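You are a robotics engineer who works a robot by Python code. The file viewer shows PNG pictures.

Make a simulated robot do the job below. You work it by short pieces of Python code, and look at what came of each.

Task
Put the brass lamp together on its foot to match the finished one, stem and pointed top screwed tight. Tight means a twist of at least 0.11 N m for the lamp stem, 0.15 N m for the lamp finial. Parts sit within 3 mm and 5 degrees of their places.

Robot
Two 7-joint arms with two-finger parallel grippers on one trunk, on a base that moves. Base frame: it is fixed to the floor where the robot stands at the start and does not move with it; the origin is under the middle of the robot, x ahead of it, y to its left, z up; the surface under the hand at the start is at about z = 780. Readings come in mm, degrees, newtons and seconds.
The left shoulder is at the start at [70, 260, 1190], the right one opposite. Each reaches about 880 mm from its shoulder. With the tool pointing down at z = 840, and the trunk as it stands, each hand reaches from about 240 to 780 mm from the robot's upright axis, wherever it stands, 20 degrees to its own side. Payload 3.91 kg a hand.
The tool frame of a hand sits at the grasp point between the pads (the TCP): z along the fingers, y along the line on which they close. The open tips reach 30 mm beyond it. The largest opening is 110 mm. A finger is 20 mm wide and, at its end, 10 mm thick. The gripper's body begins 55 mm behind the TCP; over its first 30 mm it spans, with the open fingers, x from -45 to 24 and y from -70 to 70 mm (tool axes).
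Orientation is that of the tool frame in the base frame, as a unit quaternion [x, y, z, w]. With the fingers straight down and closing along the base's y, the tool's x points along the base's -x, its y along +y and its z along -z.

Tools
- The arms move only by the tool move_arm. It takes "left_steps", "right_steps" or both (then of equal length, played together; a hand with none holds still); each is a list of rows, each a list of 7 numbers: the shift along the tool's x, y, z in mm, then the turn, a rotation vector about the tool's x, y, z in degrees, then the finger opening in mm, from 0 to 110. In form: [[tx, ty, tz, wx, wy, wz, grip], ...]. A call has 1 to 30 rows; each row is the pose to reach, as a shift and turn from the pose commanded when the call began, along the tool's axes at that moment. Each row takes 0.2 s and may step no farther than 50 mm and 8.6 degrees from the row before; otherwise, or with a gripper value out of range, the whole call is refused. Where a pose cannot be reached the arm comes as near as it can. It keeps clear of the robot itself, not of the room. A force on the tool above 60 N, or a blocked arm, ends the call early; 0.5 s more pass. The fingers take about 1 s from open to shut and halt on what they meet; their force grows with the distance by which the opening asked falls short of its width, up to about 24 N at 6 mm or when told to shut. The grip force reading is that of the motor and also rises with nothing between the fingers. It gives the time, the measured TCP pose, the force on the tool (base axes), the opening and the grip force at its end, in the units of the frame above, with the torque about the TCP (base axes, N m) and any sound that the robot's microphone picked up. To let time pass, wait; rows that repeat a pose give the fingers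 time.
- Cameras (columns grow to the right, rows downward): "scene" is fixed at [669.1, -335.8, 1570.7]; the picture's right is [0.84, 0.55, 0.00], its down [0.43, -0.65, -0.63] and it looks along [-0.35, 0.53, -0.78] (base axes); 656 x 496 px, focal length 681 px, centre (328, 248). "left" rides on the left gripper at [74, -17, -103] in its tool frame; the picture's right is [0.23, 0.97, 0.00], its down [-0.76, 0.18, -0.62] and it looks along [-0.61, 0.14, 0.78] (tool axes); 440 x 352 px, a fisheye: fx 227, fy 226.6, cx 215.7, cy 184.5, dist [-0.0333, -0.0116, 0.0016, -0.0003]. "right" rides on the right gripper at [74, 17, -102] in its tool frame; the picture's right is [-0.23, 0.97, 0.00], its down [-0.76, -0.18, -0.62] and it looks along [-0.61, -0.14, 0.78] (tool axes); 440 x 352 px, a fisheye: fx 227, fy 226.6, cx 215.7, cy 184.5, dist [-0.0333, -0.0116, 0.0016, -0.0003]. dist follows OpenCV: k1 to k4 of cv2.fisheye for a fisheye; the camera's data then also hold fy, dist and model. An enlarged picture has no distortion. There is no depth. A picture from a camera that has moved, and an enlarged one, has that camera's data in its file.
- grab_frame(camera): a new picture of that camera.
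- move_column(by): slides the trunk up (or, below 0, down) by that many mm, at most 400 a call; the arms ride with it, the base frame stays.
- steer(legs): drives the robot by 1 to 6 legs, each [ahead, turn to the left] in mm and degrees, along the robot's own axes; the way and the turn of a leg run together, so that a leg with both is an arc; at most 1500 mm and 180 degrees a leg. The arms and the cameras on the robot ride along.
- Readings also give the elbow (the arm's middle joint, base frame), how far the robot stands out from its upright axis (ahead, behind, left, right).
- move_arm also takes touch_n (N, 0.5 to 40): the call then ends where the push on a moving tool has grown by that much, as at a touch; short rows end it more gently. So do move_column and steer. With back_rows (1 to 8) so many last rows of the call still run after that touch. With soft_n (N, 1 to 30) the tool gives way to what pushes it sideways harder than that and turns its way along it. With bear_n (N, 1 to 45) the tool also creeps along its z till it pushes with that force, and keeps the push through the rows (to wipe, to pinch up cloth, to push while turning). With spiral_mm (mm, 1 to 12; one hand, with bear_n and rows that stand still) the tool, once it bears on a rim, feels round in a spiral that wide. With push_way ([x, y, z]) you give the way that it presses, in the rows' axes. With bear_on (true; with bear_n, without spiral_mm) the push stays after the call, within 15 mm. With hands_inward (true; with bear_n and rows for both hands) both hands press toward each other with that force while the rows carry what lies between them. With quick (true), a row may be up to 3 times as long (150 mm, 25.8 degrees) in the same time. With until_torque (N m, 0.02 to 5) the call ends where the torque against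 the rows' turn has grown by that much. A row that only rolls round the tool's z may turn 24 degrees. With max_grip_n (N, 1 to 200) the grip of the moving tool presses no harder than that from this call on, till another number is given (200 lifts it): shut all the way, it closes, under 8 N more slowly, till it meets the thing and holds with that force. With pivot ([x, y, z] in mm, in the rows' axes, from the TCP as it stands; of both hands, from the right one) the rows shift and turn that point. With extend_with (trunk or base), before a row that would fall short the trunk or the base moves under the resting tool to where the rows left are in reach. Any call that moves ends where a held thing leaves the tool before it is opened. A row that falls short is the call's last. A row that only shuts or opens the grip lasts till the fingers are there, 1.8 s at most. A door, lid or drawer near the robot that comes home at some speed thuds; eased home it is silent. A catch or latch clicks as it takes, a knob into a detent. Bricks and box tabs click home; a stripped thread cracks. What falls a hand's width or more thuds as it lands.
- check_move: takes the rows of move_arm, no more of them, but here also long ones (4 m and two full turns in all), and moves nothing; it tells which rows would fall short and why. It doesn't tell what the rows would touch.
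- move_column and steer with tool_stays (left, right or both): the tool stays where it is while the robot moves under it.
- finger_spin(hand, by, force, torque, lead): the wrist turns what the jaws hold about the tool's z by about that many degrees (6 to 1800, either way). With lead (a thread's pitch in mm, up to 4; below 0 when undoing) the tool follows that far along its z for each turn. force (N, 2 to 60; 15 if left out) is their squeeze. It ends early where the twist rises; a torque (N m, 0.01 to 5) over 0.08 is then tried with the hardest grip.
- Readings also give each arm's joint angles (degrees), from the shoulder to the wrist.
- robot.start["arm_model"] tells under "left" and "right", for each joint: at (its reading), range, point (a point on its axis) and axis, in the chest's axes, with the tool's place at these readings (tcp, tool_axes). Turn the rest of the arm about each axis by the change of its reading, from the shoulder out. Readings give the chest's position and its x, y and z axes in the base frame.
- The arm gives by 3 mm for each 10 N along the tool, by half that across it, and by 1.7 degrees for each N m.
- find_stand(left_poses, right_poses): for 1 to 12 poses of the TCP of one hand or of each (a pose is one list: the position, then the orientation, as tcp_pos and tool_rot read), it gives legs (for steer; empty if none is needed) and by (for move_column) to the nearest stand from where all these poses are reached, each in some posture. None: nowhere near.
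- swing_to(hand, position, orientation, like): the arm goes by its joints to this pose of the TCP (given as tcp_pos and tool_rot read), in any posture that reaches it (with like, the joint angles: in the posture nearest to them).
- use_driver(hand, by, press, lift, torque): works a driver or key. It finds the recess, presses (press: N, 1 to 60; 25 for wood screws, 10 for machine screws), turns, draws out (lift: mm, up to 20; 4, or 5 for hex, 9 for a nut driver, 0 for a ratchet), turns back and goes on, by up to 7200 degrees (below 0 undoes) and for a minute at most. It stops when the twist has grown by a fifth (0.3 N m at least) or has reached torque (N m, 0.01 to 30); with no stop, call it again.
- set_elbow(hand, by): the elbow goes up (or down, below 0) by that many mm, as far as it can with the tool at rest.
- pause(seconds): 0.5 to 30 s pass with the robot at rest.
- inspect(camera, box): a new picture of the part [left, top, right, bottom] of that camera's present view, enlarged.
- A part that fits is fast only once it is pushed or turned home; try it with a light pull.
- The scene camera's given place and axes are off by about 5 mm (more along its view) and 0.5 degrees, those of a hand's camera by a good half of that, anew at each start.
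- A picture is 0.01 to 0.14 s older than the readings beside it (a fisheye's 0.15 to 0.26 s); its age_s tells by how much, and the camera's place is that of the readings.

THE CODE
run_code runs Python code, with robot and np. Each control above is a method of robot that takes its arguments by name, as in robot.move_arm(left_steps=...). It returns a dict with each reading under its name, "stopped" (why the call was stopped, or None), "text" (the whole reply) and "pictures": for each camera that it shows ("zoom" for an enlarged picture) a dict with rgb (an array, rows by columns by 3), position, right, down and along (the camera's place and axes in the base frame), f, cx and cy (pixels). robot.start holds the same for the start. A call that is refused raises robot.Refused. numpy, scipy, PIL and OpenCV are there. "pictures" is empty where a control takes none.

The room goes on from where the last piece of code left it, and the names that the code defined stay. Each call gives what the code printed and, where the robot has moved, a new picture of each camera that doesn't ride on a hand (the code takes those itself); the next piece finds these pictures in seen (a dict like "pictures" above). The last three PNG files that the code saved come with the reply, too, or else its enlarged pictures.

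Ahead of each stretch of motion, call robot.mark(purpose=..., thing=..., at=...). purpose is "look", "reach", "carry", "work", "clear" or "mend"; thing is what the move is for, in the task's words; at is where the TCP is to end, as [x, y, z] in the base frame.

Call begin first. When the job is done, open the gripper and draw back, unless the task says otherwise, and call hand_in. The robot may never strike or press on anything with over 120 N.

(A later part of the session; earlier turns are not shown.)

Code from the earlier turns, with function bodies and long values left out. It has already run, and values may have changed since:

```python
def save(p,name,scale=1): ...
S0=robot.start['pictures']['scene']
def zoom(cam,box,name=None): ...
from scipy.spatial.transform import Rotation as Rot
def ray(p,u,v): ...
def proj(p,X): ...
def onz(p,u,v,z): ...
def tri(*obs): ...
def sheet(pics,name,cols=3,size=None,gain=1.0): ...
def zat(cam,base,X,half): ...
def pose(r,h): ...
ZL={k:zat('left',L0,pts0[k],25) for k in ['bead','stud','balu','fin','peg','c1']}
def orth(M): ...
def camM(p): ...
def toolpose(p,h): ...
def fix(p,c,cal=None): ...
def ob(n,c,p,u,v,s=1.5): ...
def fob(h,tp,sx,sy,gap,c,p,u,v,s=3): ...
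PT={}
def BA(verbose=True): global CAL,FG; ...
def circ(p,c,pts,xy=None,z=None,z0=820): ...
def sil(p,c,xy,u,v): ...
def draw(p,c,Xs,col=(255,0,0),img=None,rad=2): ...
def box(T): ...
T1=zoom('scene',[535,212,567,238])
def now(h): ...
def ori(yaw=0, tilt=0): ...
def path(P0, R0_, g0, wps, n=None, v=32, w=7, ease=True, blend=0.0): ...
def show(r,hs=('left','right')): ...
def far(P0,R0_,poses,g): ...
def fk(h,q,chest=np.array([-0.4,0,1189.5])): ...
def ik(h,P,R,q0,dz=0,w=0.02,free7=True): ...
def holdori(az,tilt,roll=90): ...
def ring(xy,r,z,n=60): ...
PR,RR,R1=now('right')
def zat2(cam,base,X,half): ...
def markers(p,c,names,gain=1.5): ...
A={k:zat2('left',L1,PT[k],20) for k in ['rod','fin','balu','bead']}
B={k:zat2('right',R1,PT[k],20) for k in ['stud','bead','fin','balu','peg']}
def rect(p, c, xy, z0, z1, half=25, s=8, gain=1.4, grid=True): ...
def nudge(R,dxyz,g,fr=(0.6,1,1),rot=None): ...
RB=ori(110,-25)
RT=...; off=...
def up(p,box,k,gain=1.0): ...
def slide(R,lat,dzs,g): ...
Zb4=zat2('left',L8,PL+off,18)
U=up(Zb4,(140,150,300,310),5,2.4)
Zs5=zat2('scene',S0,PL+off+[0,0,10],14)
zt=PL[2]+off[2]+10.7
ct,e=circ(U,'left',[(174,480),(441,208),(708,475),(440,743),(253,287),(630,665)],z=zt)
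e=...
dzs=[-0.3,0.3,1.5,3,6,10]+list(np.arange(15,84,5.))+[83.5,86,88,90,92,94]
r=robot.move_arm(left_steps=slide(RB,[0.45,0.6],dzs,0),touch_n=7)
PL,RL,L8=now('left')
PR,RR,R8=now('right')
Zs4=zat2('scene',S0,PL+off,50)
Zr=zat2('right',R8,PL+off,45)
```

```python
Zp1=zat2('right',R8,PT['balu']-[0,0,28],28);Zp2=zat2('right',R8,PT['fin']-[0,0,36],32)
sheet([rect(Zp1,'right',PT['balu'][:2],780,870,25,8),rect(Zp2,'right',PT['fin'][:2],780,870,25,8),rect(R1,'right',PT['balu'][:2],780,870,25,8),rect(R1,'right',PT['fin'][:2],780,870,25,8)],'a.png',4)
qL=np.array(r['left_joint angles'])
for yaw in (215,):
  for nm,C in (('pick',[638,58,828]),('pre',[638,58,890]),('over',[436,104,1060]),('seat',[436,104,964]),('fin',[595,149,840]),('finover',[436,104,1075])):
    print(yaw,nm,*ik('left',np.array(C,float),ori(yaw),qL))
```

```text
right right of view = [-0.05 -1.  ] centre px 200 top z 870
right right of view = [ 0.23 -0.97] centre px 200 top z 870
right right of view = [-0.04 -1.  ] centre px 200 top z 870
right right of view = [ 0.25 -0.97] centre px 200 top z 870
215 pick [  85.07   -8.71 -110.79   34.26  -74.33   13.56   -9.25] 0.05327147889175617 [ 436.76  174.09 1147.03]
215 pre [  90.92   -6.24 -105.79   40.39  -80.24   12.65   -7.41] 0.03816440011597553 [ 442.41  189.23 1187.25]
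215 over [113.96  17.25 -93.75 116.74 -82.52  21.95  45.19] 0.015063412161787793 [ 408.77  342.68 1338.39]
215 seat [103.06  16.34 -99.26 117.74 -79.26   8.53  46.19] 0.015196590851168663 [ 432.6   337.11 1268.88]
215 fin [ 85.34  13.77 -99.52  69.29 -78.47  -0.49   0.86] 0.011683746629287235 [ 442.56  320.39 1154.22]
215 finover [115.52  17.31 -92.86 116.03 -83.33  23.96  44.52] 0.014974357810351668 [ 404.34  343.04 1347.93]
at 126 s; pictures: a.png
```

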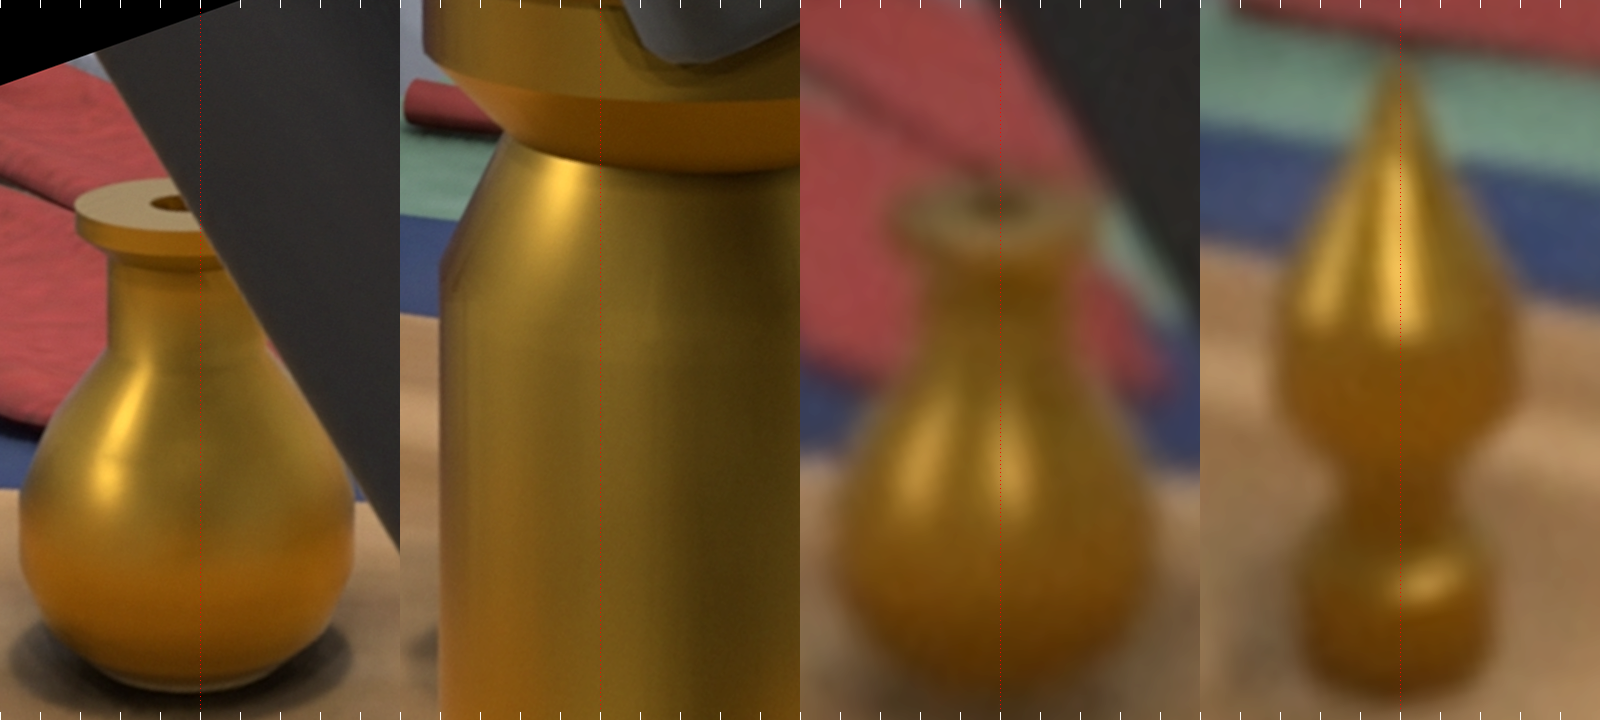

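```python
robot.mark(purpose='clear',thing='flat bead of the lamp',at=[float(PL[0]-14),float(PL[1]+45),float(PL[2]+20)])
r=robot.move_arm(left_steps=nudge(RB,[0,0,1.0],72,(1,1)));show(r,['left'])
PL,RL,_=now('left')
bal=PT['balu'].copy();RV=ori(215)
pre=np.array([bal[0],bal[1],888.])
ll=path(PL,RB,72,[(PL+[-8,38,14],ori(113,-24),72),([470,188,975],ori(145,-15),72),([575,135,950],ori(190,-5),66),(pre+[-6,6,14],ori(212,0),66),(pre,RV,66)],v=30,w=7)
for row in ll: row[6]=72 if row[6]>70 else 64
print(len(ll),robot.check_move(left_steps=ll)['text'])
def trace(P0,R0_,rows,ax=None):
    for row in rows:
        P=P0+R0_.apply(row[:3]);R=R0_*Rot.from_rotvec(np.radians(row[3:6]))
        pts=[P+R.apply([x,y,z]) for x in(-10,10) for y in(-row[6]/2-12,-row[6]/2,row[6]/2,row[6]/2+12) for z in (30,0,-30)]+[P+R.apply([x,y,z]) for x in(-24,0,24) for y in np.linspace(-70,70,15) for z in(-55,-85,-115)]+[P+R.apply([74+a,-17+b,-102+c]) for a in(-15,20) for b in(-18,18) for c in (-20,10)]+[P+R.apply([-50,y,z]) for y in(-20,20) for z in(-70,-120)]
        pts=np.array(pts)
        d1=np.hypot(np.hypot(pts[:,0]-436.4,pts[:,1]-104)-4,np.maximum(pts[:,2]-1010,0)).min()
        d2=np.hypot(np.maximum(np.hypot(pts[:,0]-598.5,pts[:,1]+82.5)-58,0),np.maximum(np.abs(pts[:,2]-992)-12,0)).min()
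        print(P.round(0),'rod',d1.round(0),'lamp dish',d2.round(0),'low',pts[:,2].min().round(0))
trace(PL,RB,ll)
```

```text
t 126.3 stopped None
left {'tcp_pos': [433.5, 112.9, 936.0], 'tool_rot': [0.801, -0.557, 0.178, 0.123], 'wrist_force': [0.0, 0.3, -1.0], 'moment': [0.04, -0.04, 0.0], 'finger_gap': 72.0, 'gripper_force': 0.1, 'joint angles': [94.8, 34.6, -100.4, 129.5, -58.5, -11.9, -68.0], 'elbow': [399.6, 446.6, 1214.7]}
["left joints allow a turn about the tool's z of: [100.0, -240.0]"] [-1.1, -1.6, 1191.7]
22 every row is in reach
[431. 119. 937.] rod 13.0 lamp dish 159.0 low 906.0
[428. 130. 941.] rod 24.0 lamp dish 170.0 low 909.0
[424. 146. 946.] rod 34.0 lamp dish 187.0 low 915.0
[425. 156. 953.] rod 35.0 lamp dish 196.0 low 921.0
[431. 164. 960.] rod 32.0 lamp dish 202.0 low 929.0
[441. 172. 967.] rod 29.0 lamp dish 202.0 low 935.0
[451. 179. 972.] rod 25.0 lamp dish 202.0 low 940.0
[463. 185. 974.] rod 30.0 lamp dish 202.0 low 943.0
[474. 189. 975.] rod 30.0 lamp dish 203.0 low 943.0
[487. 189. 974.] rod 30.0 lamp dish 188.0 low 942.0
[501. 184. 972.] rod 26.0 lamp dish 169.0 low 940.0
[517. 177. 969.] rod 32.0 lamp dish 150.0 low 937.0
[534. 167. 964.] rod 54.0 lamp dish 130.0 low 933.0
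[550. 155. 959.] rod 61.0 lamp dish 113.0 low 928.0
[566. 142. 954.] rod 73.0 lamp dish 100.0 low 923.0
[581. 129. 947.] rod 88.0 lamp dish 82.0 low 916.0
[598. 108. 938.] rod 101.0 lamp dish 58.0 low 907.0
[615.  85. 925.] rod 121.0 lamp dish 38.0 low 895.0
[627.  70. 911.] rod 131.0 lamp dish 31.0 low 881.0
[634.  63. 899.] rod 135.0 lamp dish 32.0 low 869.0
[637.  59. 891.] rod 137.0 lamp dish 33.0 low 861.0
[638.  58. 888.] rod 138.0 lamp dish 34.0 low 858.0
at 126 s; pictures: scene
```

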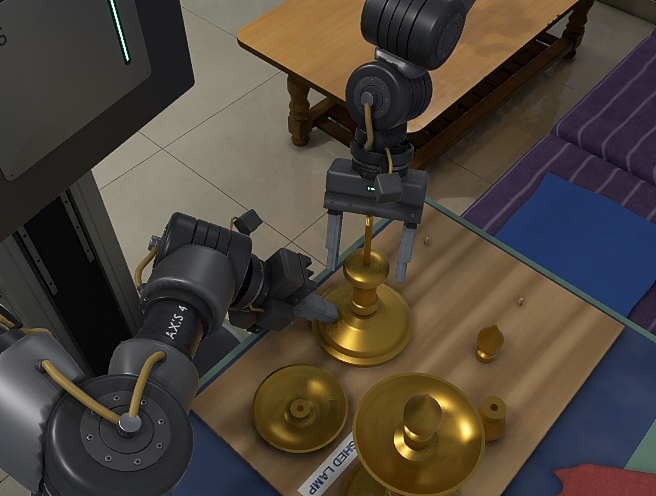

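```python
robot.mark(purpose='reach',thing='baluster of the lamp',at=[float(bal[0]),float(bal[1]),826.5])
r=robot.move_arm(left_steps=ll+[ll[-1]]);show(r,['left']);CMD=pre.copy()
PL,RL,L9=now('left');print(PL,CMD,np.degrees((RL*RV.inv()).as_rotvec()))
Zb=zat2('left',L9,bal-[0,0,20],40);Zs=zat2('scene',S0,bal,55)
sheet([markers(Zb,'left',['balu'],1.5),markers(Zs,'scene',['balu'])],'a.png',2);save(L9,'l.png',2)
```

```text
t 131.2 stopped None
left {'tcp_pos': [637.8, 57.6, 887.7], 'tool_rot': [0.954, 0.3, -0.003, -0.002], 'wrist_force': [0.4, 0.0, 1.1], 'moment': [-0.04, 0.01, -0.05], 'finger_gap': 63.7, 'gripper_force': 0.1, 'joint angles': [93.9, -7.0, -117.6, 44.5, -72.6, 22.8, -0.9], 'elbow': [441.2, 185.7, 1203.7]}
["left joints allow a turn about the tool's z of: [190.0, -180.0]"] [-1.0, -1.7, 1190.9]
[638.44  56.41 887.09] [638.21  57.78 888.  ] [-0.09  0.34 -0.01]
balu 219.4 299.9; 
balu 329.2 251.3;
at 131 s; pictures: scene, a.png, l.png
```

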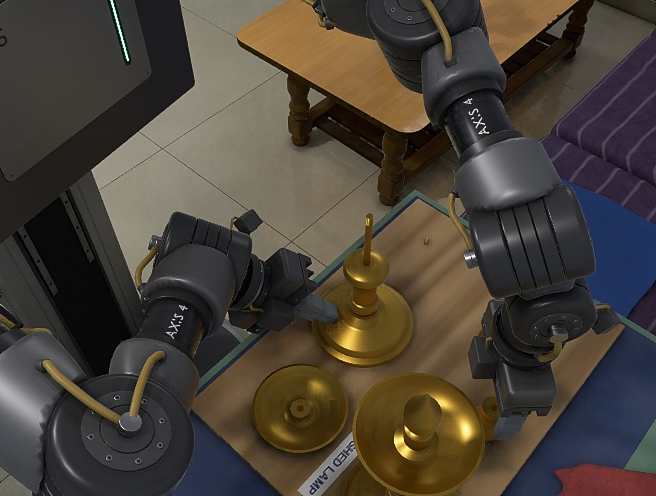

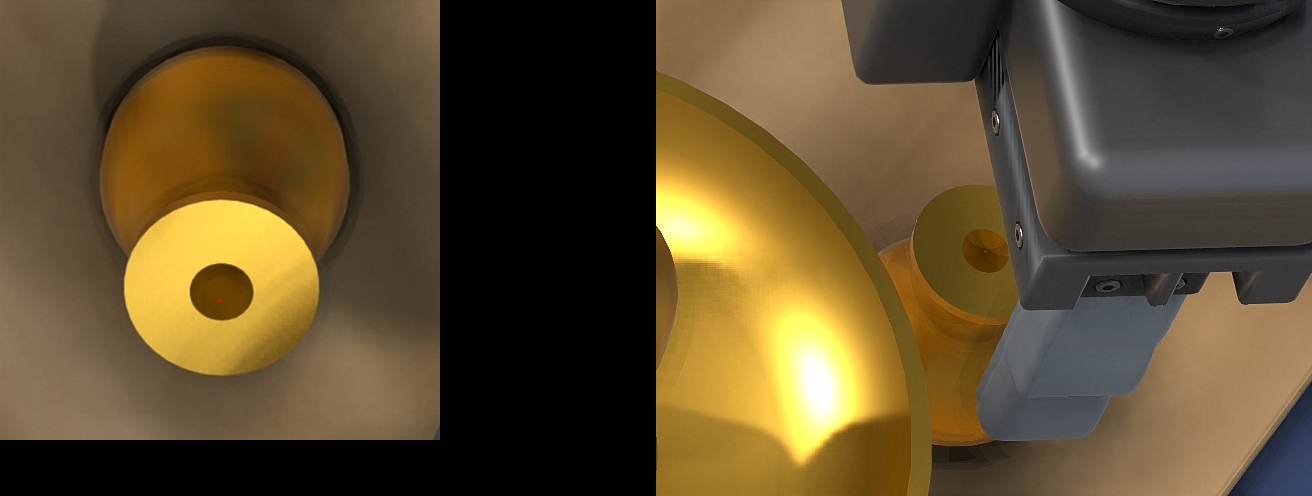

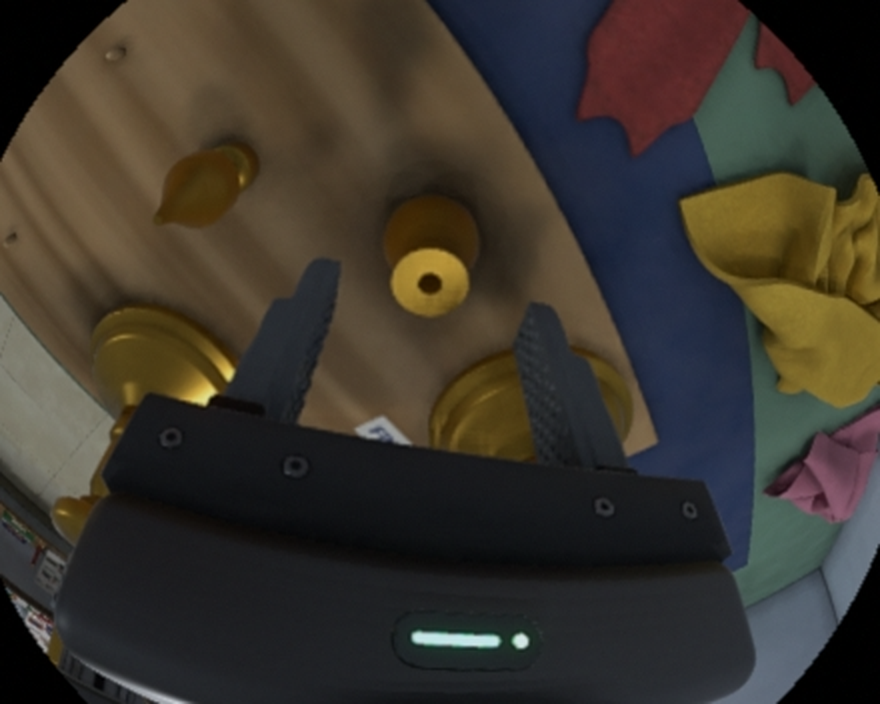

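```python
c,e=circ(Zb,'left',[(124,288),(221,200),(319,290),(221,376),(152,225),(291,350)],z=844.8);print(c,e)
tgt=np.array([c[0],c[1],826.5]);base=(PL+CMD)/2
ll=path(base,RV,64,[(tgt,RV,58)],n=4)
for row in ll: row[6]=58
r=robot.move_arm(left_steps=ll+[ll[-1]]);show(r,['left']);CMD=tgt.copy()
PL,RL,L9=now('left');print(PL,CMD,np.degrees((RL*RV.inv()).as_rotvec()))
Zb=zat2('left',L9,bal-[0,0,20],65)
sheet([markers(Zb,'left',[np.r_[PL[:2],844.8]],1.7)],'a.png',1)
```

```text
[639.05  58.33 844.8   13.88] 0.04
t 132.5 stopped None
left {'tcp_pos': [639.8, 59.3, 827.4], 'tool_rot': [0.954, 0.3, -0.003, -0.002], 'wrist_force': [-0.1, 0.0, -0.3], 'moment': [0.01, -0.03, 0.03], 'finger_gap': 57.9, 'gripper_force': 0.0, 'joint angles': [87.3, -9.3, -121.4, 37.7, -68.0, 22.6, -2.9], 'elbow': [438.0, 172.0, 1157.5]}
["left joints allow a turn about the tool's z of: [190.0, -210.0]"] [-1.0, -1.7, 1190.9]
[639.24  60.36 826.05] [639.05  58.33 826.5 ] [ 0.03  0.32 -0.04]
pt 212.4 284.4;
at 132 s; pictures: scene, a.png
```

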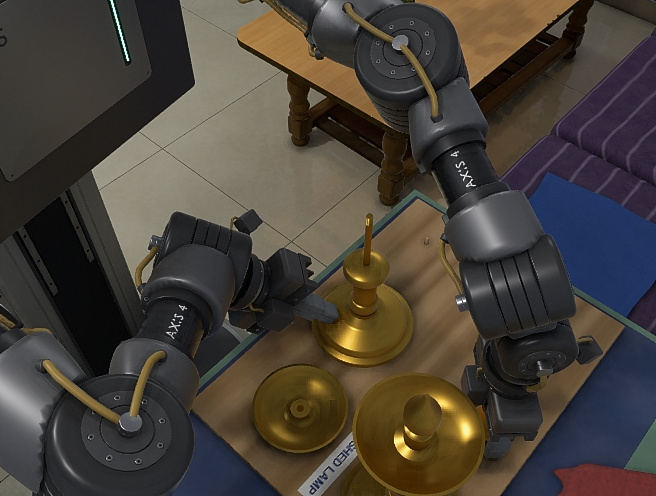

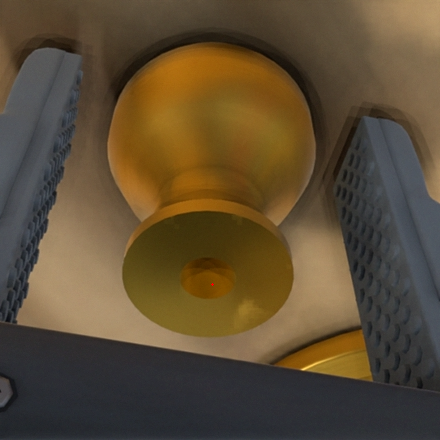

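```python
def circr(p,cam,pts,rad,z0):
    best=None
    f=lambda z: circ(p,cam,pts,z=z)[0]
    a,b=f(z0-2),f(z0+2);z=z0-2+4*(rad-a[3])/(b[3]-a[3]);return circ(p,cam,pts,z=z)
pts=[(122,272),(207,211),(294,275),(210,337),(145,232),(270,316)]
c,e=circr(Zb,'left',pts,14.0,845);print(c,e,RL.inv().apply(c[:3]-PL))
c,e=circ(Zb,'left',pts,z=844.8);print(c,e,RL.inv().apply(c[:3]-PL))
d=np.r_[c[:2]-PL[:2],0]*0.7
r=robot.move_arm(left_steps=nudge(RV,d,0,(1,1,1)));show(r,['left']);CMD=CMD+d
PL,RL,L10=now('left');print(PL,CMD)
Zb2=zat2('left',L10,PL+[0,0,0],65)
if r['left_finger_gap']>37 and r['left_gripper_force']>15:
    RT=np.array([436.4,104.2,1010.])
    H=826.5-787.8
    robot.mark(purpose='carry',thing='baluster of the lamp',at=[float(RT[0]),float(RT[1]),924+H])
    tgt=np.r_[RT[:2],1010+9+H]
    c0=np.r_[(PL[:2]+CMD[:2])/2,826.5]
    ll=path(c0,RV,0,[(c0+[0,0,35],RV,0),([600,85,950],RV,0),([520,104,1045],RV,0),([465,104,1061],RV,0),(tgt,RV,0)],v=30)
    ll+= [ll[-1]]*2
    print(len(ll),robot.check_move(left_steps=ll)['text']);trace(c0,RV,ll)
sheet([markers(Zb2,'left',[np.r_[PL[:2],844.8]],1.7)],'a.png',1)
```

```text
[637.44  59.62 841.51  14.  ] 0.26 [ -1.96  -0.49 -15.45]
[639.54  61.8  844.8   13.48] 0.25 [  0.98  -1.08 -18.75]
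t 133.6 stopped None
left {'tcp_pos': [640.1, 59.5, 827.0], 'tool_rot': [0.954, 0.3, -0.002, -0.003], 'wrist_force': [-2.2, 1.4, 0.8], 'mean force': [-1.64, 1.09, 0.8], 'moment': [0.03, 0.05, 0.02], 'finger_gap': 41.6, 'gripper_force': 24.0, 'joint angles': [87.2, -9.5, -121.7, 37.3, -68.0, 22.8, -3.1], 'elbow': [438.8, 171.3, 1157.1]}
["left joints allow a turn about the tool's z of: [190.0, -200.0]"] [-1.3, -1.6, 1190.9]
[639.43  60.63 825.71] [639.25  59.33 826.5 ]
18 every row is in reach
[639.  60. 831.] rod 139.0 lamp dish 50.0 low 801.0
[639.  60. 844.] rod 139.0 lamp dish 42.0 low 814.0
[639.  60. 864.] rod 139.0 lamp dish 36.0 low 834.0
[634.  64. 889.] rod 134.0 lamp dish 36.0 low 859.0
[622.  72. 914.] rod 122.0 lamp dish 36.0 low 884.0
[608.  81. 937.] rod 109.0 lamp dish 39.0 low 907.0
[595.  87. 959.] rod 98.0 lamp dish 44.0 low 929.0
[580.  93. 983.] rod 90.0 lamp dish 57.0 low 953.0
[ 563.   97. 1006.] rod 89.0 lamp dish 77.0 low 976.0
[ 545.  101. 1027.] rod 89.0 lamp dish 98.0 low 997.0
[ 525.  103. 1042.] rod 69.0 lamp dish 116.0 low 1012.0
[ 501.  105. 1053.] rod 48.0 lamp dish 132.0 low 1023.0
[ 474.  104. 1060.] rod 28.0 lamp dish 147.0 low 1030.0
[ 453.  104. 1060.] rod 20.0 lamp dish 156.0 low 1030.0
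[ 441.  104. 1059.] rod 19.0 lamp dish 159.0 low 1029.0
[ 436.  104. 1058.] rod 19.0 lamp dish 160.0 low 1028.0
[ 436.  104. 1058.] rod 19.0 lamp dish 160.0 low 1028.0
[ 436.  104. 1058.] rod 19.0 lamp dish 160.0 low 1028.0
pt 219.4 296.2;
at 134 s; pictures: scene, a.png
```

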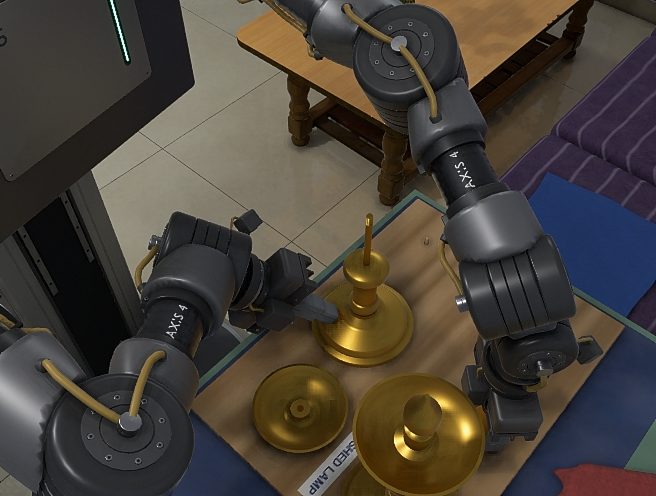

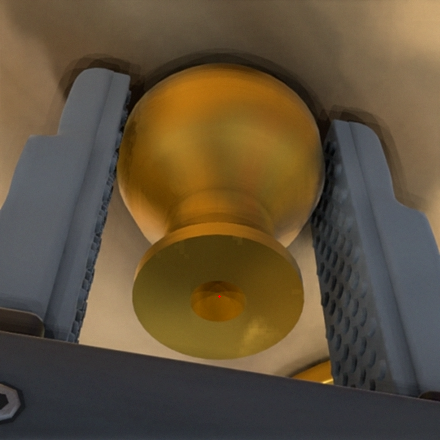

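```python
r=robot.move_arm(left_steps=ll);show(r,['left']);CMD=tgt.copy()
PL,RL,L11=now('left');print(PL,CMD,np.degrees((RL*RV.inv()).as_rotvec()))
Zb3=zat2('left',L11,PL+[0,0,-20],75);Zs=zat2('scene',S0,[436,104,1030],55)
sheet([rect(Zb3,'left',RT[:2],950,1090,30,6,gain=1.6),rect(Zs,'scene',RT[:2],950,1090,30,6),markers(Zb3,'left',[RT])],'a.png',3)
```

```text
t 137.3 stopped None
left {'tcp_pos': [436.5, 101.1, 1058.0], 'tool_rot': [0.954, 0.3, -0.001, -0.002], 'wrist_force': [-0.3, -0.3, -3.0], 'mean force': [-0.08, 0.14, -3.07], 'moment': [-0.04, 0.01, 0.01], 'finger_gap': 41.6, 'gripper_force': 24.4, 'joint angles': [121.3, 15.7, -105.2, 117.0, -70.5, 24.2, 46.3], 'elbow': [392.1, 330.2, 1379.1]}
["left joints allow a turn about the tool's z of: [220.0, -120.0]"] [0.2, -1.2, 1191.2]
[ 437.65  102.72 1058.31] [ 436.4  104.2 1057.7] [ 0.08  0.1  -0.02]
left right of view = [-0.71  0.7 ] centre px 180 top z 1090
scene right of view = [0.88 0.47] centre px 180 top z 1090
pt 217.1 180.5;
at 137 s; pictures: scene, a.png
```

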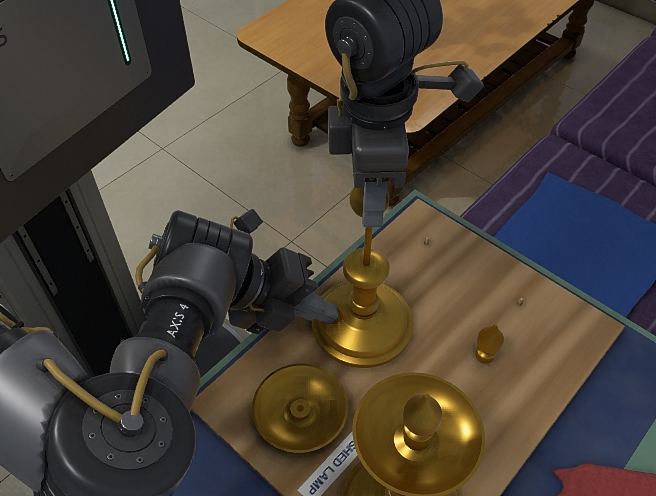

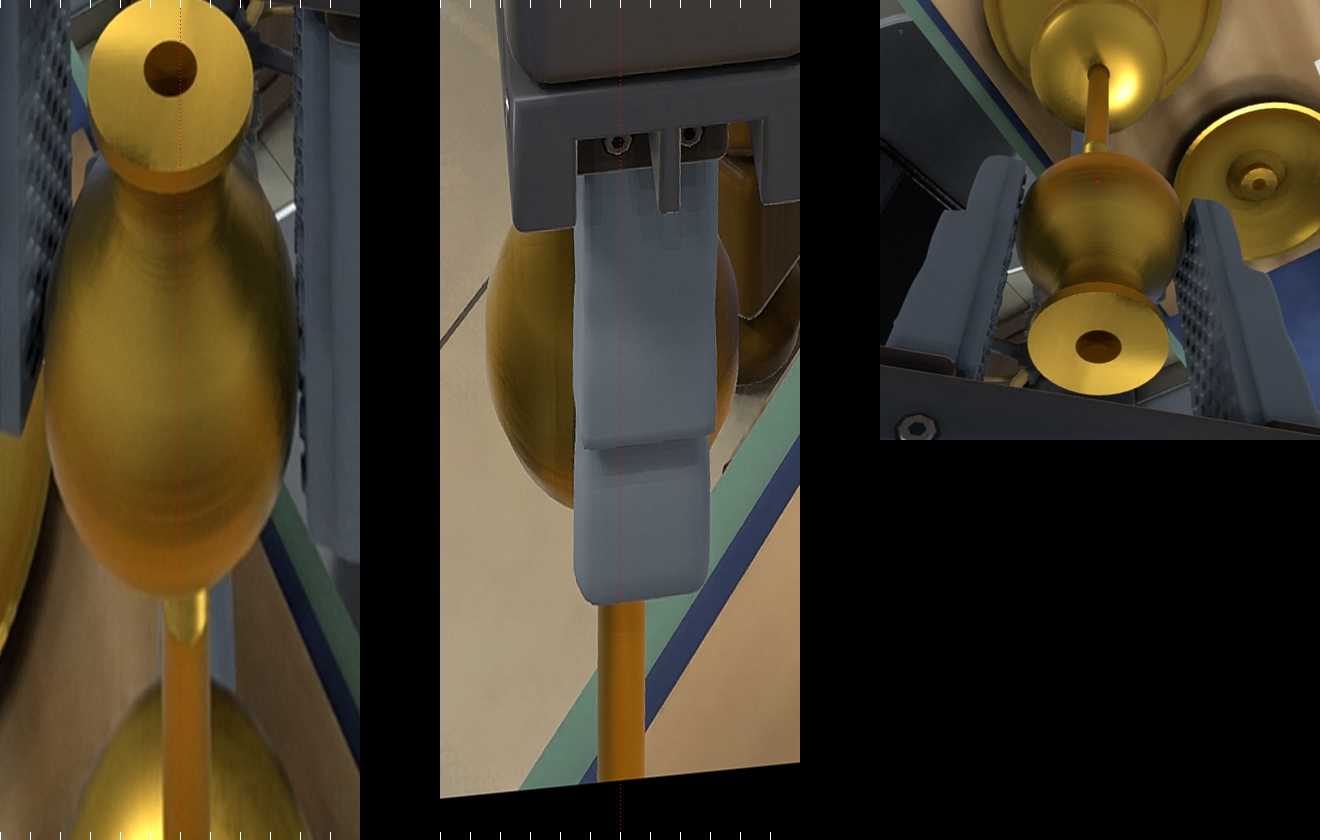

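```python
r=robot.move_arm(left_steps=nudge(RV,[-0.2,3.3,-5],0,(0.6,1,1)));show(r,['left'])
PL,RL,L11=now('left');print(PL,np.degrees((RL*RV.inv()).as_rotvec()))
Zb3=zat2('left',L11,PL+[0,0,-25],65);Zs=zat2('scene',S0,[436,104,1030],55)
sheet([rect(Zb3,'left',RT[:2],965,1085,28,8,gain=1.6),rect(Zs,'scene',RT[:2],965,1085,28,8)],'a.png',2)
```

```text
t 138.1 stopped None
left {'tcp_pos': [437.4, 105.5, 1053.5], 'tool_rot': [0.954, 0.3, -0.001, -0.002], 'wrist_force': [-0.6, 0.2, -2.9], 'moment': [0.04, 0.01, 0.03], 'finger_gap': 41.6, 'gripper_force': 24.1, 'joint angles': [120.8, 16.3, -105.5, 117.6, -70.4, 23.4, 46.2], 'elbow': [395.5, 336.5, 1374.2]}
["left joints allow a turn about the tool's z of: [220.0, -120.0]"] [0.1, -1.2, 1191.2]
[ 436.45  105.89 1053.58] [ 0.03  0.24 -0.08]
left right of view = [-0.74  0.68] centre px 224 top z 1085
scene right of view = [0.88 0.47] centre px 224 top z 1085
at 138 s; pictures: scene, a.png
```

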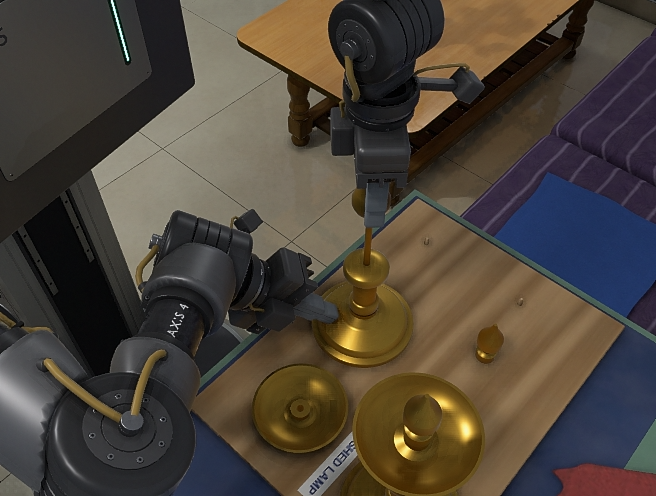

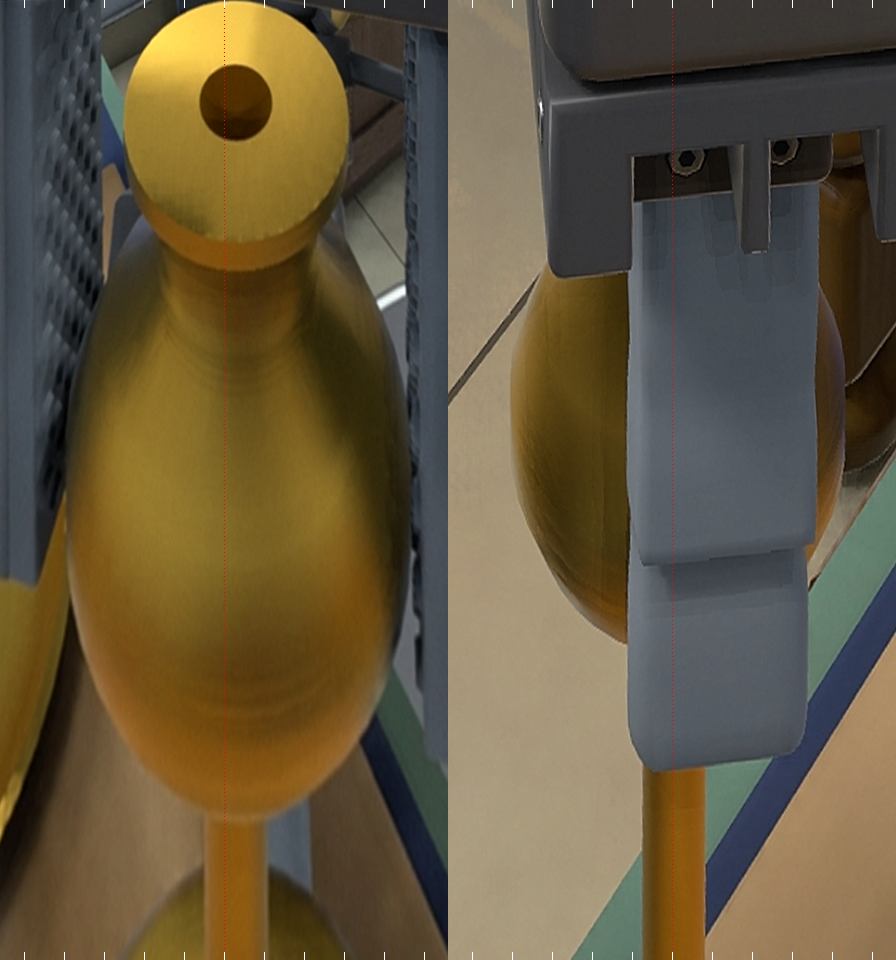

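```python
dzs=[1,3,5,7,10,13,16,18,20,22,25]+list(np.arange(30,86,5.))+[87.5,89.5,91.5,93,94.5]
print(len(dzs))
r=robot.move_arm(left_steps=slide(RV,[-0.15,-0.45],dzs,0),touch_n=7);show(r,['left'])
PL,RL,L12=now('left');PR,RR,R12=now('right');print(PL)
Zb3=zat2('left',L12,PL+[0,0,-25],75);Zs=zat2('scene',S0,PL+[0,0,-25],55);Zr=zat2('right',R12,[436,104,930],50)
z=PL[2];sheet([rect(Zb3,'left',RT[:2],z-90,z+40,30,6,gain=1.6),rect(Zs,'scene',RT[:2],z-90,z+40,30,6),rect(Zr,'right',RT[:2],z-90,z+40,30,6)],'a.png',3)
```

```text
28
t 144.2 stopped None
left {'tcp_pos': [437.9, 105.6, 959.6], 'tool_rot': [0.954, 0.3, -0.001, -0.001], 'wrist_force': [0.8, 0.6, 2.6], 'moment': [0.02, 0.02, -0.02], 'finger_gap': 41.6, 'gripper_force': 23.9, 'joint angles': [110.0, 14.6, -110.8, 117.9, -67.4, 10.3, 46.8], 'elbow': [425.0, 325.4, 1309.2]}
["left joints allow a turn about the tool's z of: [220.0, -120.0]"] [-0.1, -1.1, 1191.1]
[436.31 104.78 959.81]
left right of view = [-0.73  0.68] centre px 180 top z 999.8141491677604
scene right of view = [0.88 0.47] centre px 180 top z 999.8141491677604
right right of view = [ 0.2  -0.98] centre px 180 top z 999.8141491677604
at 144 s; pictures: scene, a.png
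```

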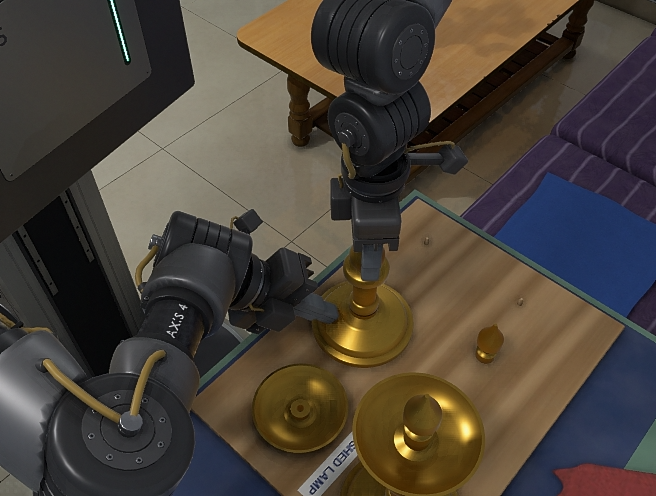

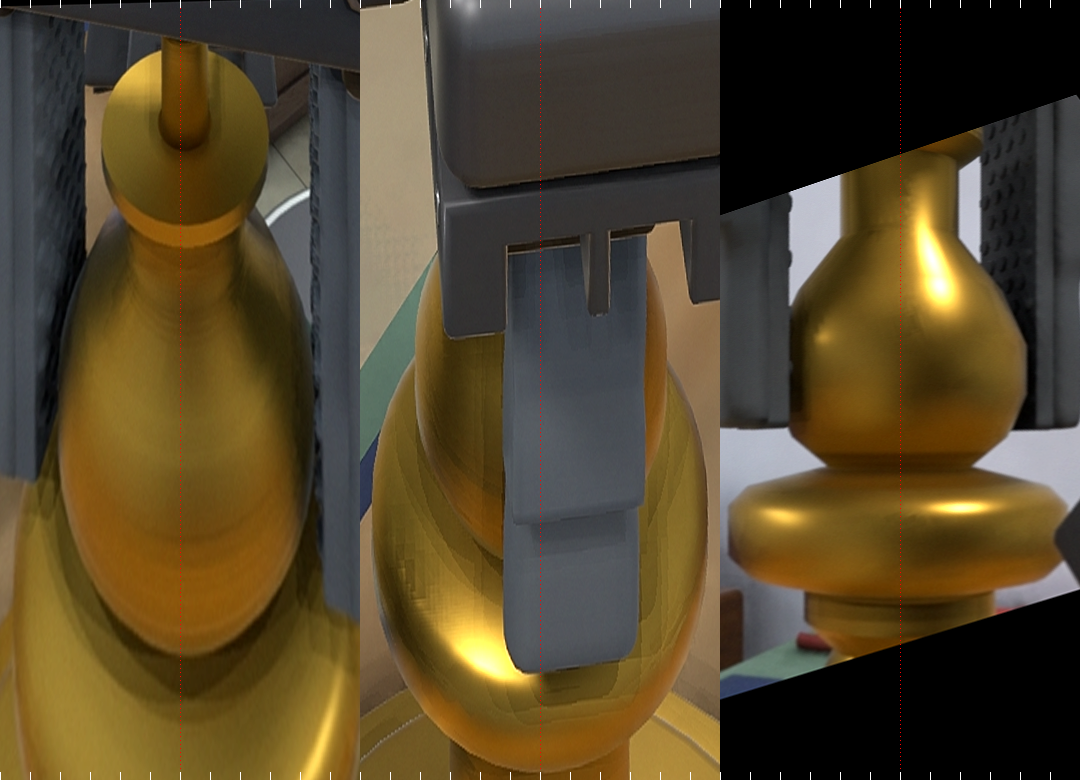

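```python
D=PT['dish'].copy()
Zd1=zat2('scene',S0,D,28);Zd2=zat2('left',L12,D,16)
sheet([rect(Zd1,'scene',D[:2],745,850,28,8),rect(ZL['stud'],'left',D[:2],745,850,28,8),rect(Zd2,'left',D[:2],745,850,28,8)],'a.png',3)
fin=PT['fin'].copy();RD=ori(-45)
preL=np.array([fin[0],fin[1],898.]);preR=np.array([D[0],D[1],885.])
ll=path(PL+[0,0,1],RV,60,[(PL+[6,4,24],RV,60),(PL+[65,32,30],RV,60),(preL+[-15,-2,35],RV,54),(preL,RV,54)],n=13)
back=PR-RR.apply([0,0,18])+[0,0,14]
rr=path(PR,RR,0,[(back,RR,0),([400,0,895],Rot.from_rotvec((RD*RR.inv()).as_rotvec()*0.5)*RR,44),(preR,RD,44)],n=13)
for row in ll: row[6]=60
for i,row in enumerate(rr): row[6]=0 if i<2 else 44
print(robot.check_move(left_steps=ll,right_steps=rr)['text'])
def trace2(P0,R0_,rows,sy=1,withdish=False):
    for row in rows:
        P=P0+R0_.apply(row[:3]);R=R0_*Rot.from_rotvec(np.radians(row[3:6]))
        pts=[P+R.apply([x,y,z]) for x in(-10,10) for y in(-row[6]/2-12,-row[6]/2,row[6]/2,row[6]/2+12) for z in (30,0,-30)]+[P+R.apply([x,y,z]) for x in(-24,0,24) for y in np.linspace(-65,65,15) for z in(-55,-85,-115)]+[P+R.apply([74+a,17*sy+b,-102+c]) for a in(-15,20) for b in(-18,18) for c in (-20,10)]+[P+R.apply([-50,y,z]) for y in(-20,20) for z in(-70,-120)]+[P+R.apply([50*np.cos(a),50*np.sin(a),z]) for a in np.linspace(0,6.28,16) for z in (-130,-170,-210,-250)]
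        pts=np.array(pts);rad=np.hypot(pts[:,0]-436.4,pts[:,1]-104)
        def cyl(rad,r_,z0,z1): return np.hypot(np.maximum(rad-r_,0),np.maximum(np.maximum(pts[:,2]-z1,z0-pts[:,2]),0)).min()
        d1=min(cyl(rad,4,830,1010),cyl(rad,21,830,950),cyl(rad,14,830,980),cyl(rad,28,902,923))
        if withdish: d1=min(d1,cyl(rad,58,982,1003))
        r2=np.hypot(pts[:,0]-598.5,pts[:,1]+82.5)
        print(P.round(0),'lamp',d1.round(0),'finished',min(cyl(r2,58,980,1003),cyl(r2,28,800,1072)).round(0),'low',pts[:,2].min().round(0))
trace2(PL,RV,ll,-1);print();trace2(PR,RR,rr,1)
```

```text
scene right of view = [0.78 0.63] centre px 224 top z 850
left right of view = [-1.    0.01] centre px 224 top z 850
left right of view = [-0.97  0.23] centre px 224 top z 850
every row is in reach
[437. 105. 965.] lamp 10.0 finished 125.0 low 935.0
[440. 107. 979.] lamp 9.0 finished 127.0 low 949.0
[449. 113. 985.] lamp 11.0 finished 128.0 low 955.0
[470. 123. 988.] lamp 19.0 finished 126.0 low 958.0
[493. 133. 989.] lamp 37.0 finished 122.0 low 959.0
[512. 140. 987.] lamp 54.0 finished 119.0 low 957.0
[531. 143. 979.] lamp 60.0 finished 113.0 low 949.0
[551. 145. 965.] lamp 69.0 finished 107.0 low 935.0
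[568. 146. 948.] lamp 80.0 finished 104.0 low 918.0
[581. 147. 931.] lamp 86.0 finished 105.0 low 901.0
[590. 148. 914.] lamp 91.0 finished 106.0 low 884.0
[594. 149. 901.] lamp 92.0 finished 107.0 low 871.0
[595. 149. 897.] lamp 92.0 finished 107.0 low 867.0

[389.  60. 845.] lamp 14.0 finished 174.0 low 815.0
[385.  56. 859.] lamp 20.0 finished 171.0 low 829.0
[380.  50. 871.] lamp 13.0 finished 169.0 low 826.0
[379.  40. 880.] lamp 20.0 finished 162.0 low 835.0
[383.  26. 888.] lamp 27.0 finished 149.0 low 843.0
[390.  13. 893.] lamp 34.0 finished 134.0 low 850.0
[399.   1. 895.] lamp 44.0 finished 119.0 low 854.0
[407.  -8. 895.] lamp 48.0 finished 105.0 low 855.0
[416. -18. 893.] lamp 50.0 finished 92.0 low 856.0
[424. -29. 891.] lamp 56.0 finished 78.0 low 856.0
[433. -40. 888.] lamp 62.0 finished 66.0 low 856.0
[438. -46. 886.] lamp 59.0 finished 55.0 low 855.0
[440. -49. 885.] lamp 58.0 finished 52.0 low 855.0
at 144 s; pictures: scene, a.png
```

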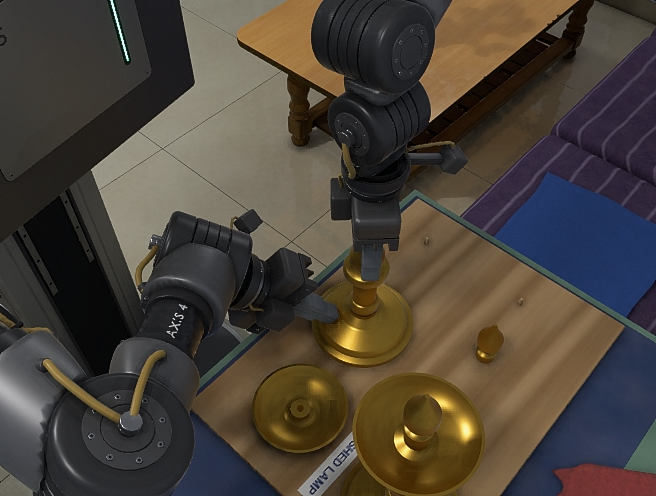

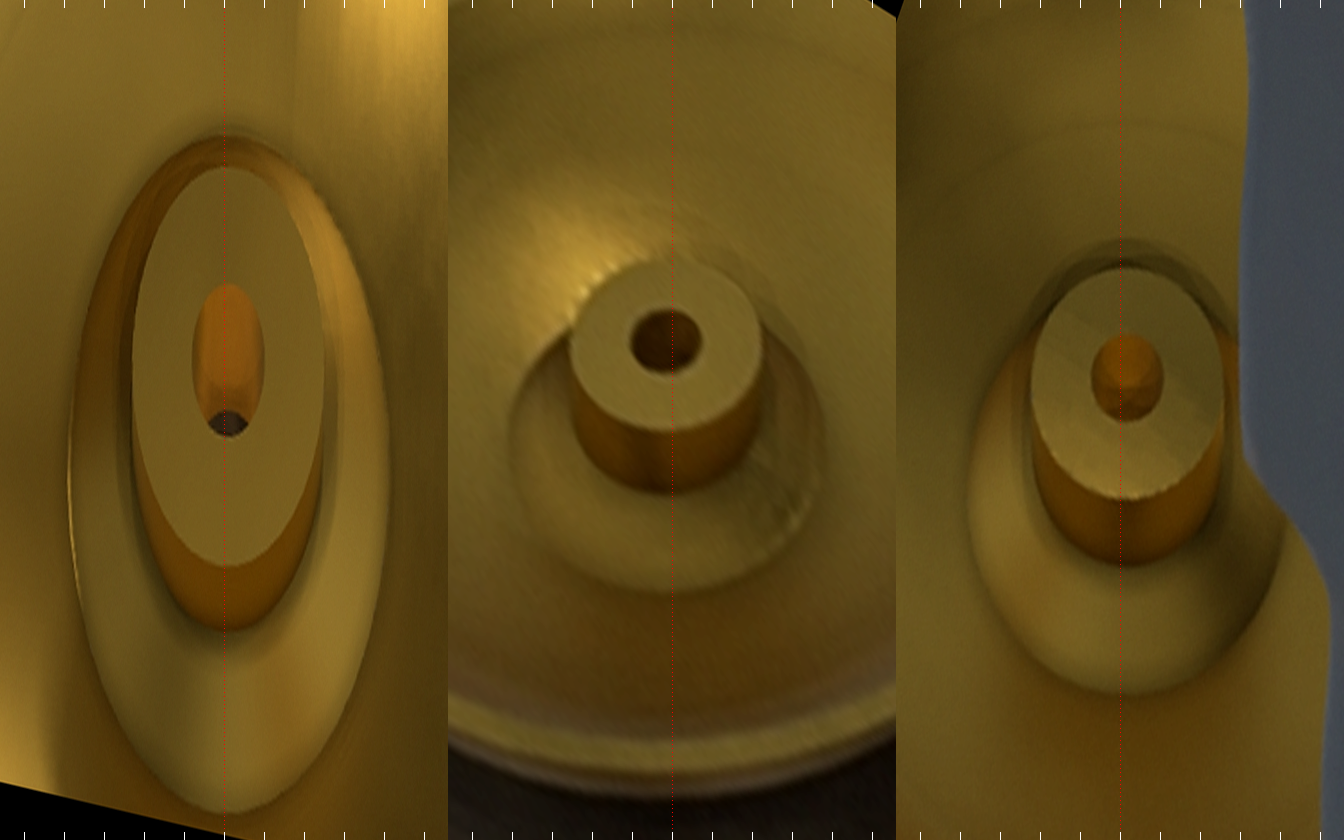

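```python
robot.mark(purpose='clear',thing='baluster of the lamp',at=[float(PL[0]+65),float(PL[1]+32),float(PL[2]+30)])
r=robot.move_arm(left_steps=nudge(RV,[0,0,1.0],60,(1,1)))
robot.mark(purpose='reach',thing='dish of the lamp (left hand: lamp finial)',at=[float(D[0]),float(D[1]),830.])
r=robot.move_arm(left_steps=ll+[ll[-1]],right_steps=rr+[rr[-1]]);show(r)
PL,RL,L13=now('left');PR,RR,R13=now('right');print(PL,preL,PR,preR,np.degrees((RR*RD.inv()).as_rotvec()),np.degrees((RL*RV.inv()).as_rotvec()))
Zd=zat2('right',R13,D,40);Zf_=zat2('left',L13,fin-[0,0,25],40)
sheet([markers(Zd,'right',['dish'],1.3),markers(Zf_,'left',['fin'],1.6)],'a.png',2);save(R13,'r.png',2)
```

```text
t 149.3 stopped None
left {'tcp_pos': [596.1, 151.2, 896.7], 'tool_rot': [0.954, 0.3, -0.002, -0.001], 'wrist_force': [0.2, 0.8, -0.2], 'moment': [-0.01, -0.01, -0.04], 'finger_gap': 59.5, 'gripper_force': 0.0, 'joint angles': [102.1, 11.5, -122.4, 78.6, -62.9, 17.6, 12.8], 'elbow': [440.3, 313.5, 1250.7]}
right {'tcp_pos': [440.6, -49.1, 881.1], 'tool_rot': [0.38, 0.925, -0.004, -0.004], 'wrist_force': [-0.1, -0.2, -0.4], 'moment': [0.02, -0.03, 0.03], 'finger_gap': 43.9, 'gripper_force': 0.0, 'joint angles': [97.9, 5.3, -110.8, 107.3, -68.8, 2.3, -124.4], 'elbow': [446.8, -264.7, 1231.4]}
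["left joints allow a turn about the tool's z of: [200.0, -170.0]", "right joints allow a turn about the tool's z of: [300.0, -50.0]"] [0.0, 1.0, 1190.6]
[596.49 150.68 896.6 ] [595.39 148.97 898.  ] [438.9  -49.48 882.11] [439.66 -48.65 885.  ] [-0.33  0.66  0.28] [ 0.1   0.23 -0.16]
dish 223.0 237.2; 
fin 217.9 316.0;
at 149 s; pictures: scene, a.png, r.png
```

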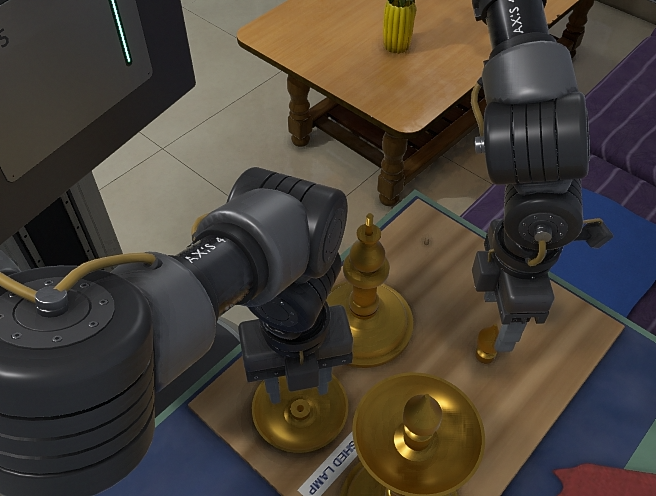

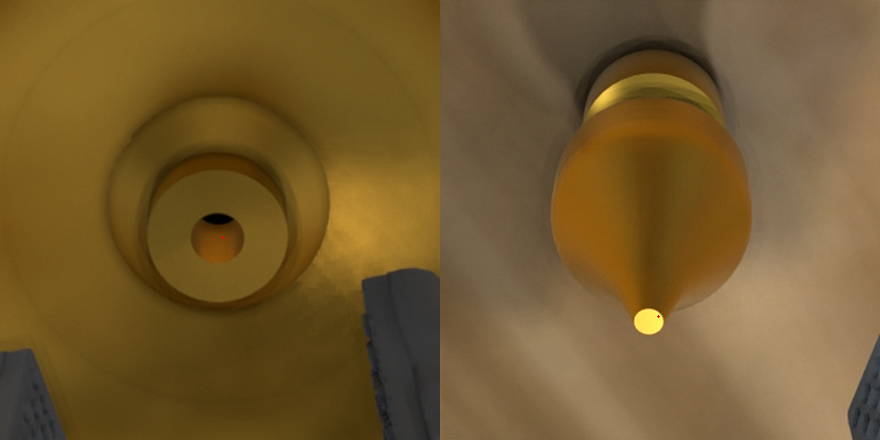

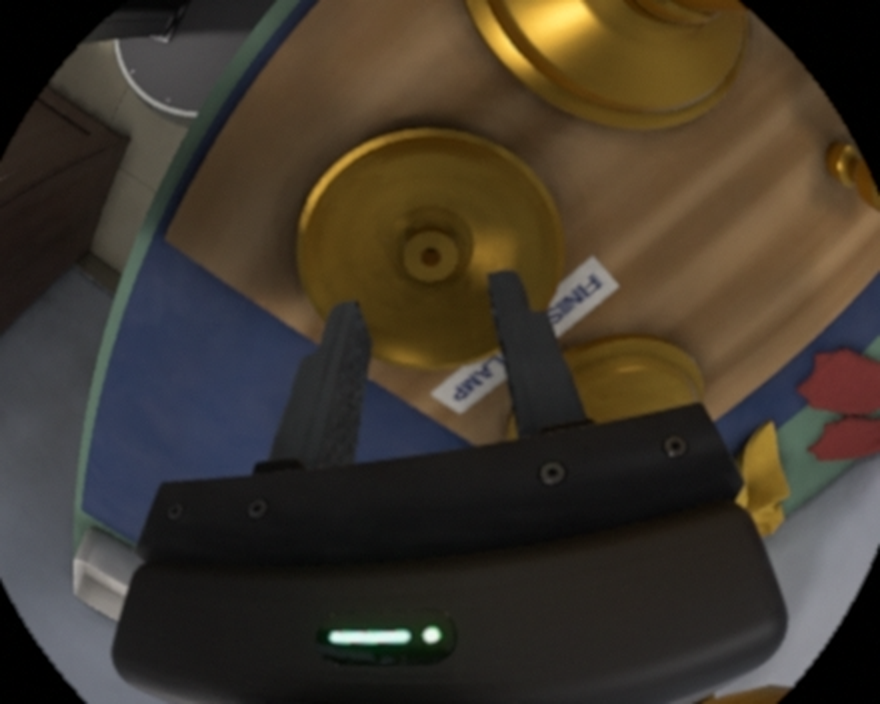

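```python
cd,e=circ(Zd,'right',[(147,236),(217,170),(288,236),(217,302.5),(167,189),(268,282)],z=805.7);print(cd,e)
cf=onz(fix(Zf_,'left'),209,321.5,862.9);print(cf)
tR=np.array([cd[0],cd[1],831.]);tL=np.array([cf[0],cf[1],838.])
PRb=np.r_[PR[:2],881.6]
rr=path(PRb,RR,44,[(tR,RD,36)],n=5);ll=path(PL,RL,60,[(tL,RV,46)],n=5)
for row in rr: row[6]=36
for row in ll: row[6]=46
r=robot.move_arm(left_steps=ll+[ll[-1]],right_steps=rr+[rr[-1]]);show(r)
PL,RL,L14=now('left');PR,RR,R14=now('right');print(PL,tL,PR,tR,np.degrees((RR*RD.inv()).as_rotvec()),np.degrees((RL*RV.inv()).as_rotvec()))
Zd=zat2('right',R14,D,45);Zf_=zat2('left',L14,fin-[0,0,30],65);Zs=zat2('scene',S0,D,40)
sheet([markers(Zd,'right',[np.r_[PR[:2],805.7]],1.5),markers(Zf_,'left',[np.r_[PL[:2],862.9]],1.6),markers(Zs,'scene',[],1.6)],'a.png',3)
```

```text
[439.   -49.42 805.7   12.07] 0.05
[593.91 149.15 862.9 ]
t 150.7 stopped None
left {'tcp_pos': [592.7, 149.9, 837.9], 'tool_rot': [0.952, 0.305, -0.001, 0.002], 'wrist_force': [-0.5, 0.2, 0.1], 'moment': [0.0, -0.02, 0.04], 'finger_gap': 45.6, 'gripper_force': 0.1, 'joint angles': [95.6, 10.9, -123.4, 75.8, -59.4, 13.1, 12.3], 'elbow': [446.2, 305.5, 1208.2]}
right {'tcp_pos': [442.0, -47.2, 830.1], 'tool_rot': [0.381, 0.925, -0.002, -0.001], 'wrist_force': [-0.5, -0.8, -0.6], 'moment': [-0.02, 0.01, -0.01], 'finger_gap': 36.2, 'gripper_force': 0.0, 'joint angles': [92.3, 4.4, -114.1, 103.3, -66.2, -3.0, -127.5], 'elbow': [451.0, -261.6, 1194.0]}
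["left joints allow a turn about the tool's z of: [190.0, -170.0]", "right joints allow a turn about the tool's z of: [300.0, -50.0]"] [0.1, 1.0, 1190.6]
[592.59 149.56 838.39] [593.91 149.15 838.  ] [440.86 -47.06 830.54] [439.   -49.42 831.  ] [-0.15  0.18  0.29] [-0.38  0.12  0.37]
pt 236.6 222.9; 
pt 205.6 345.0;
at 151 s; pictures: scene, a.png
```

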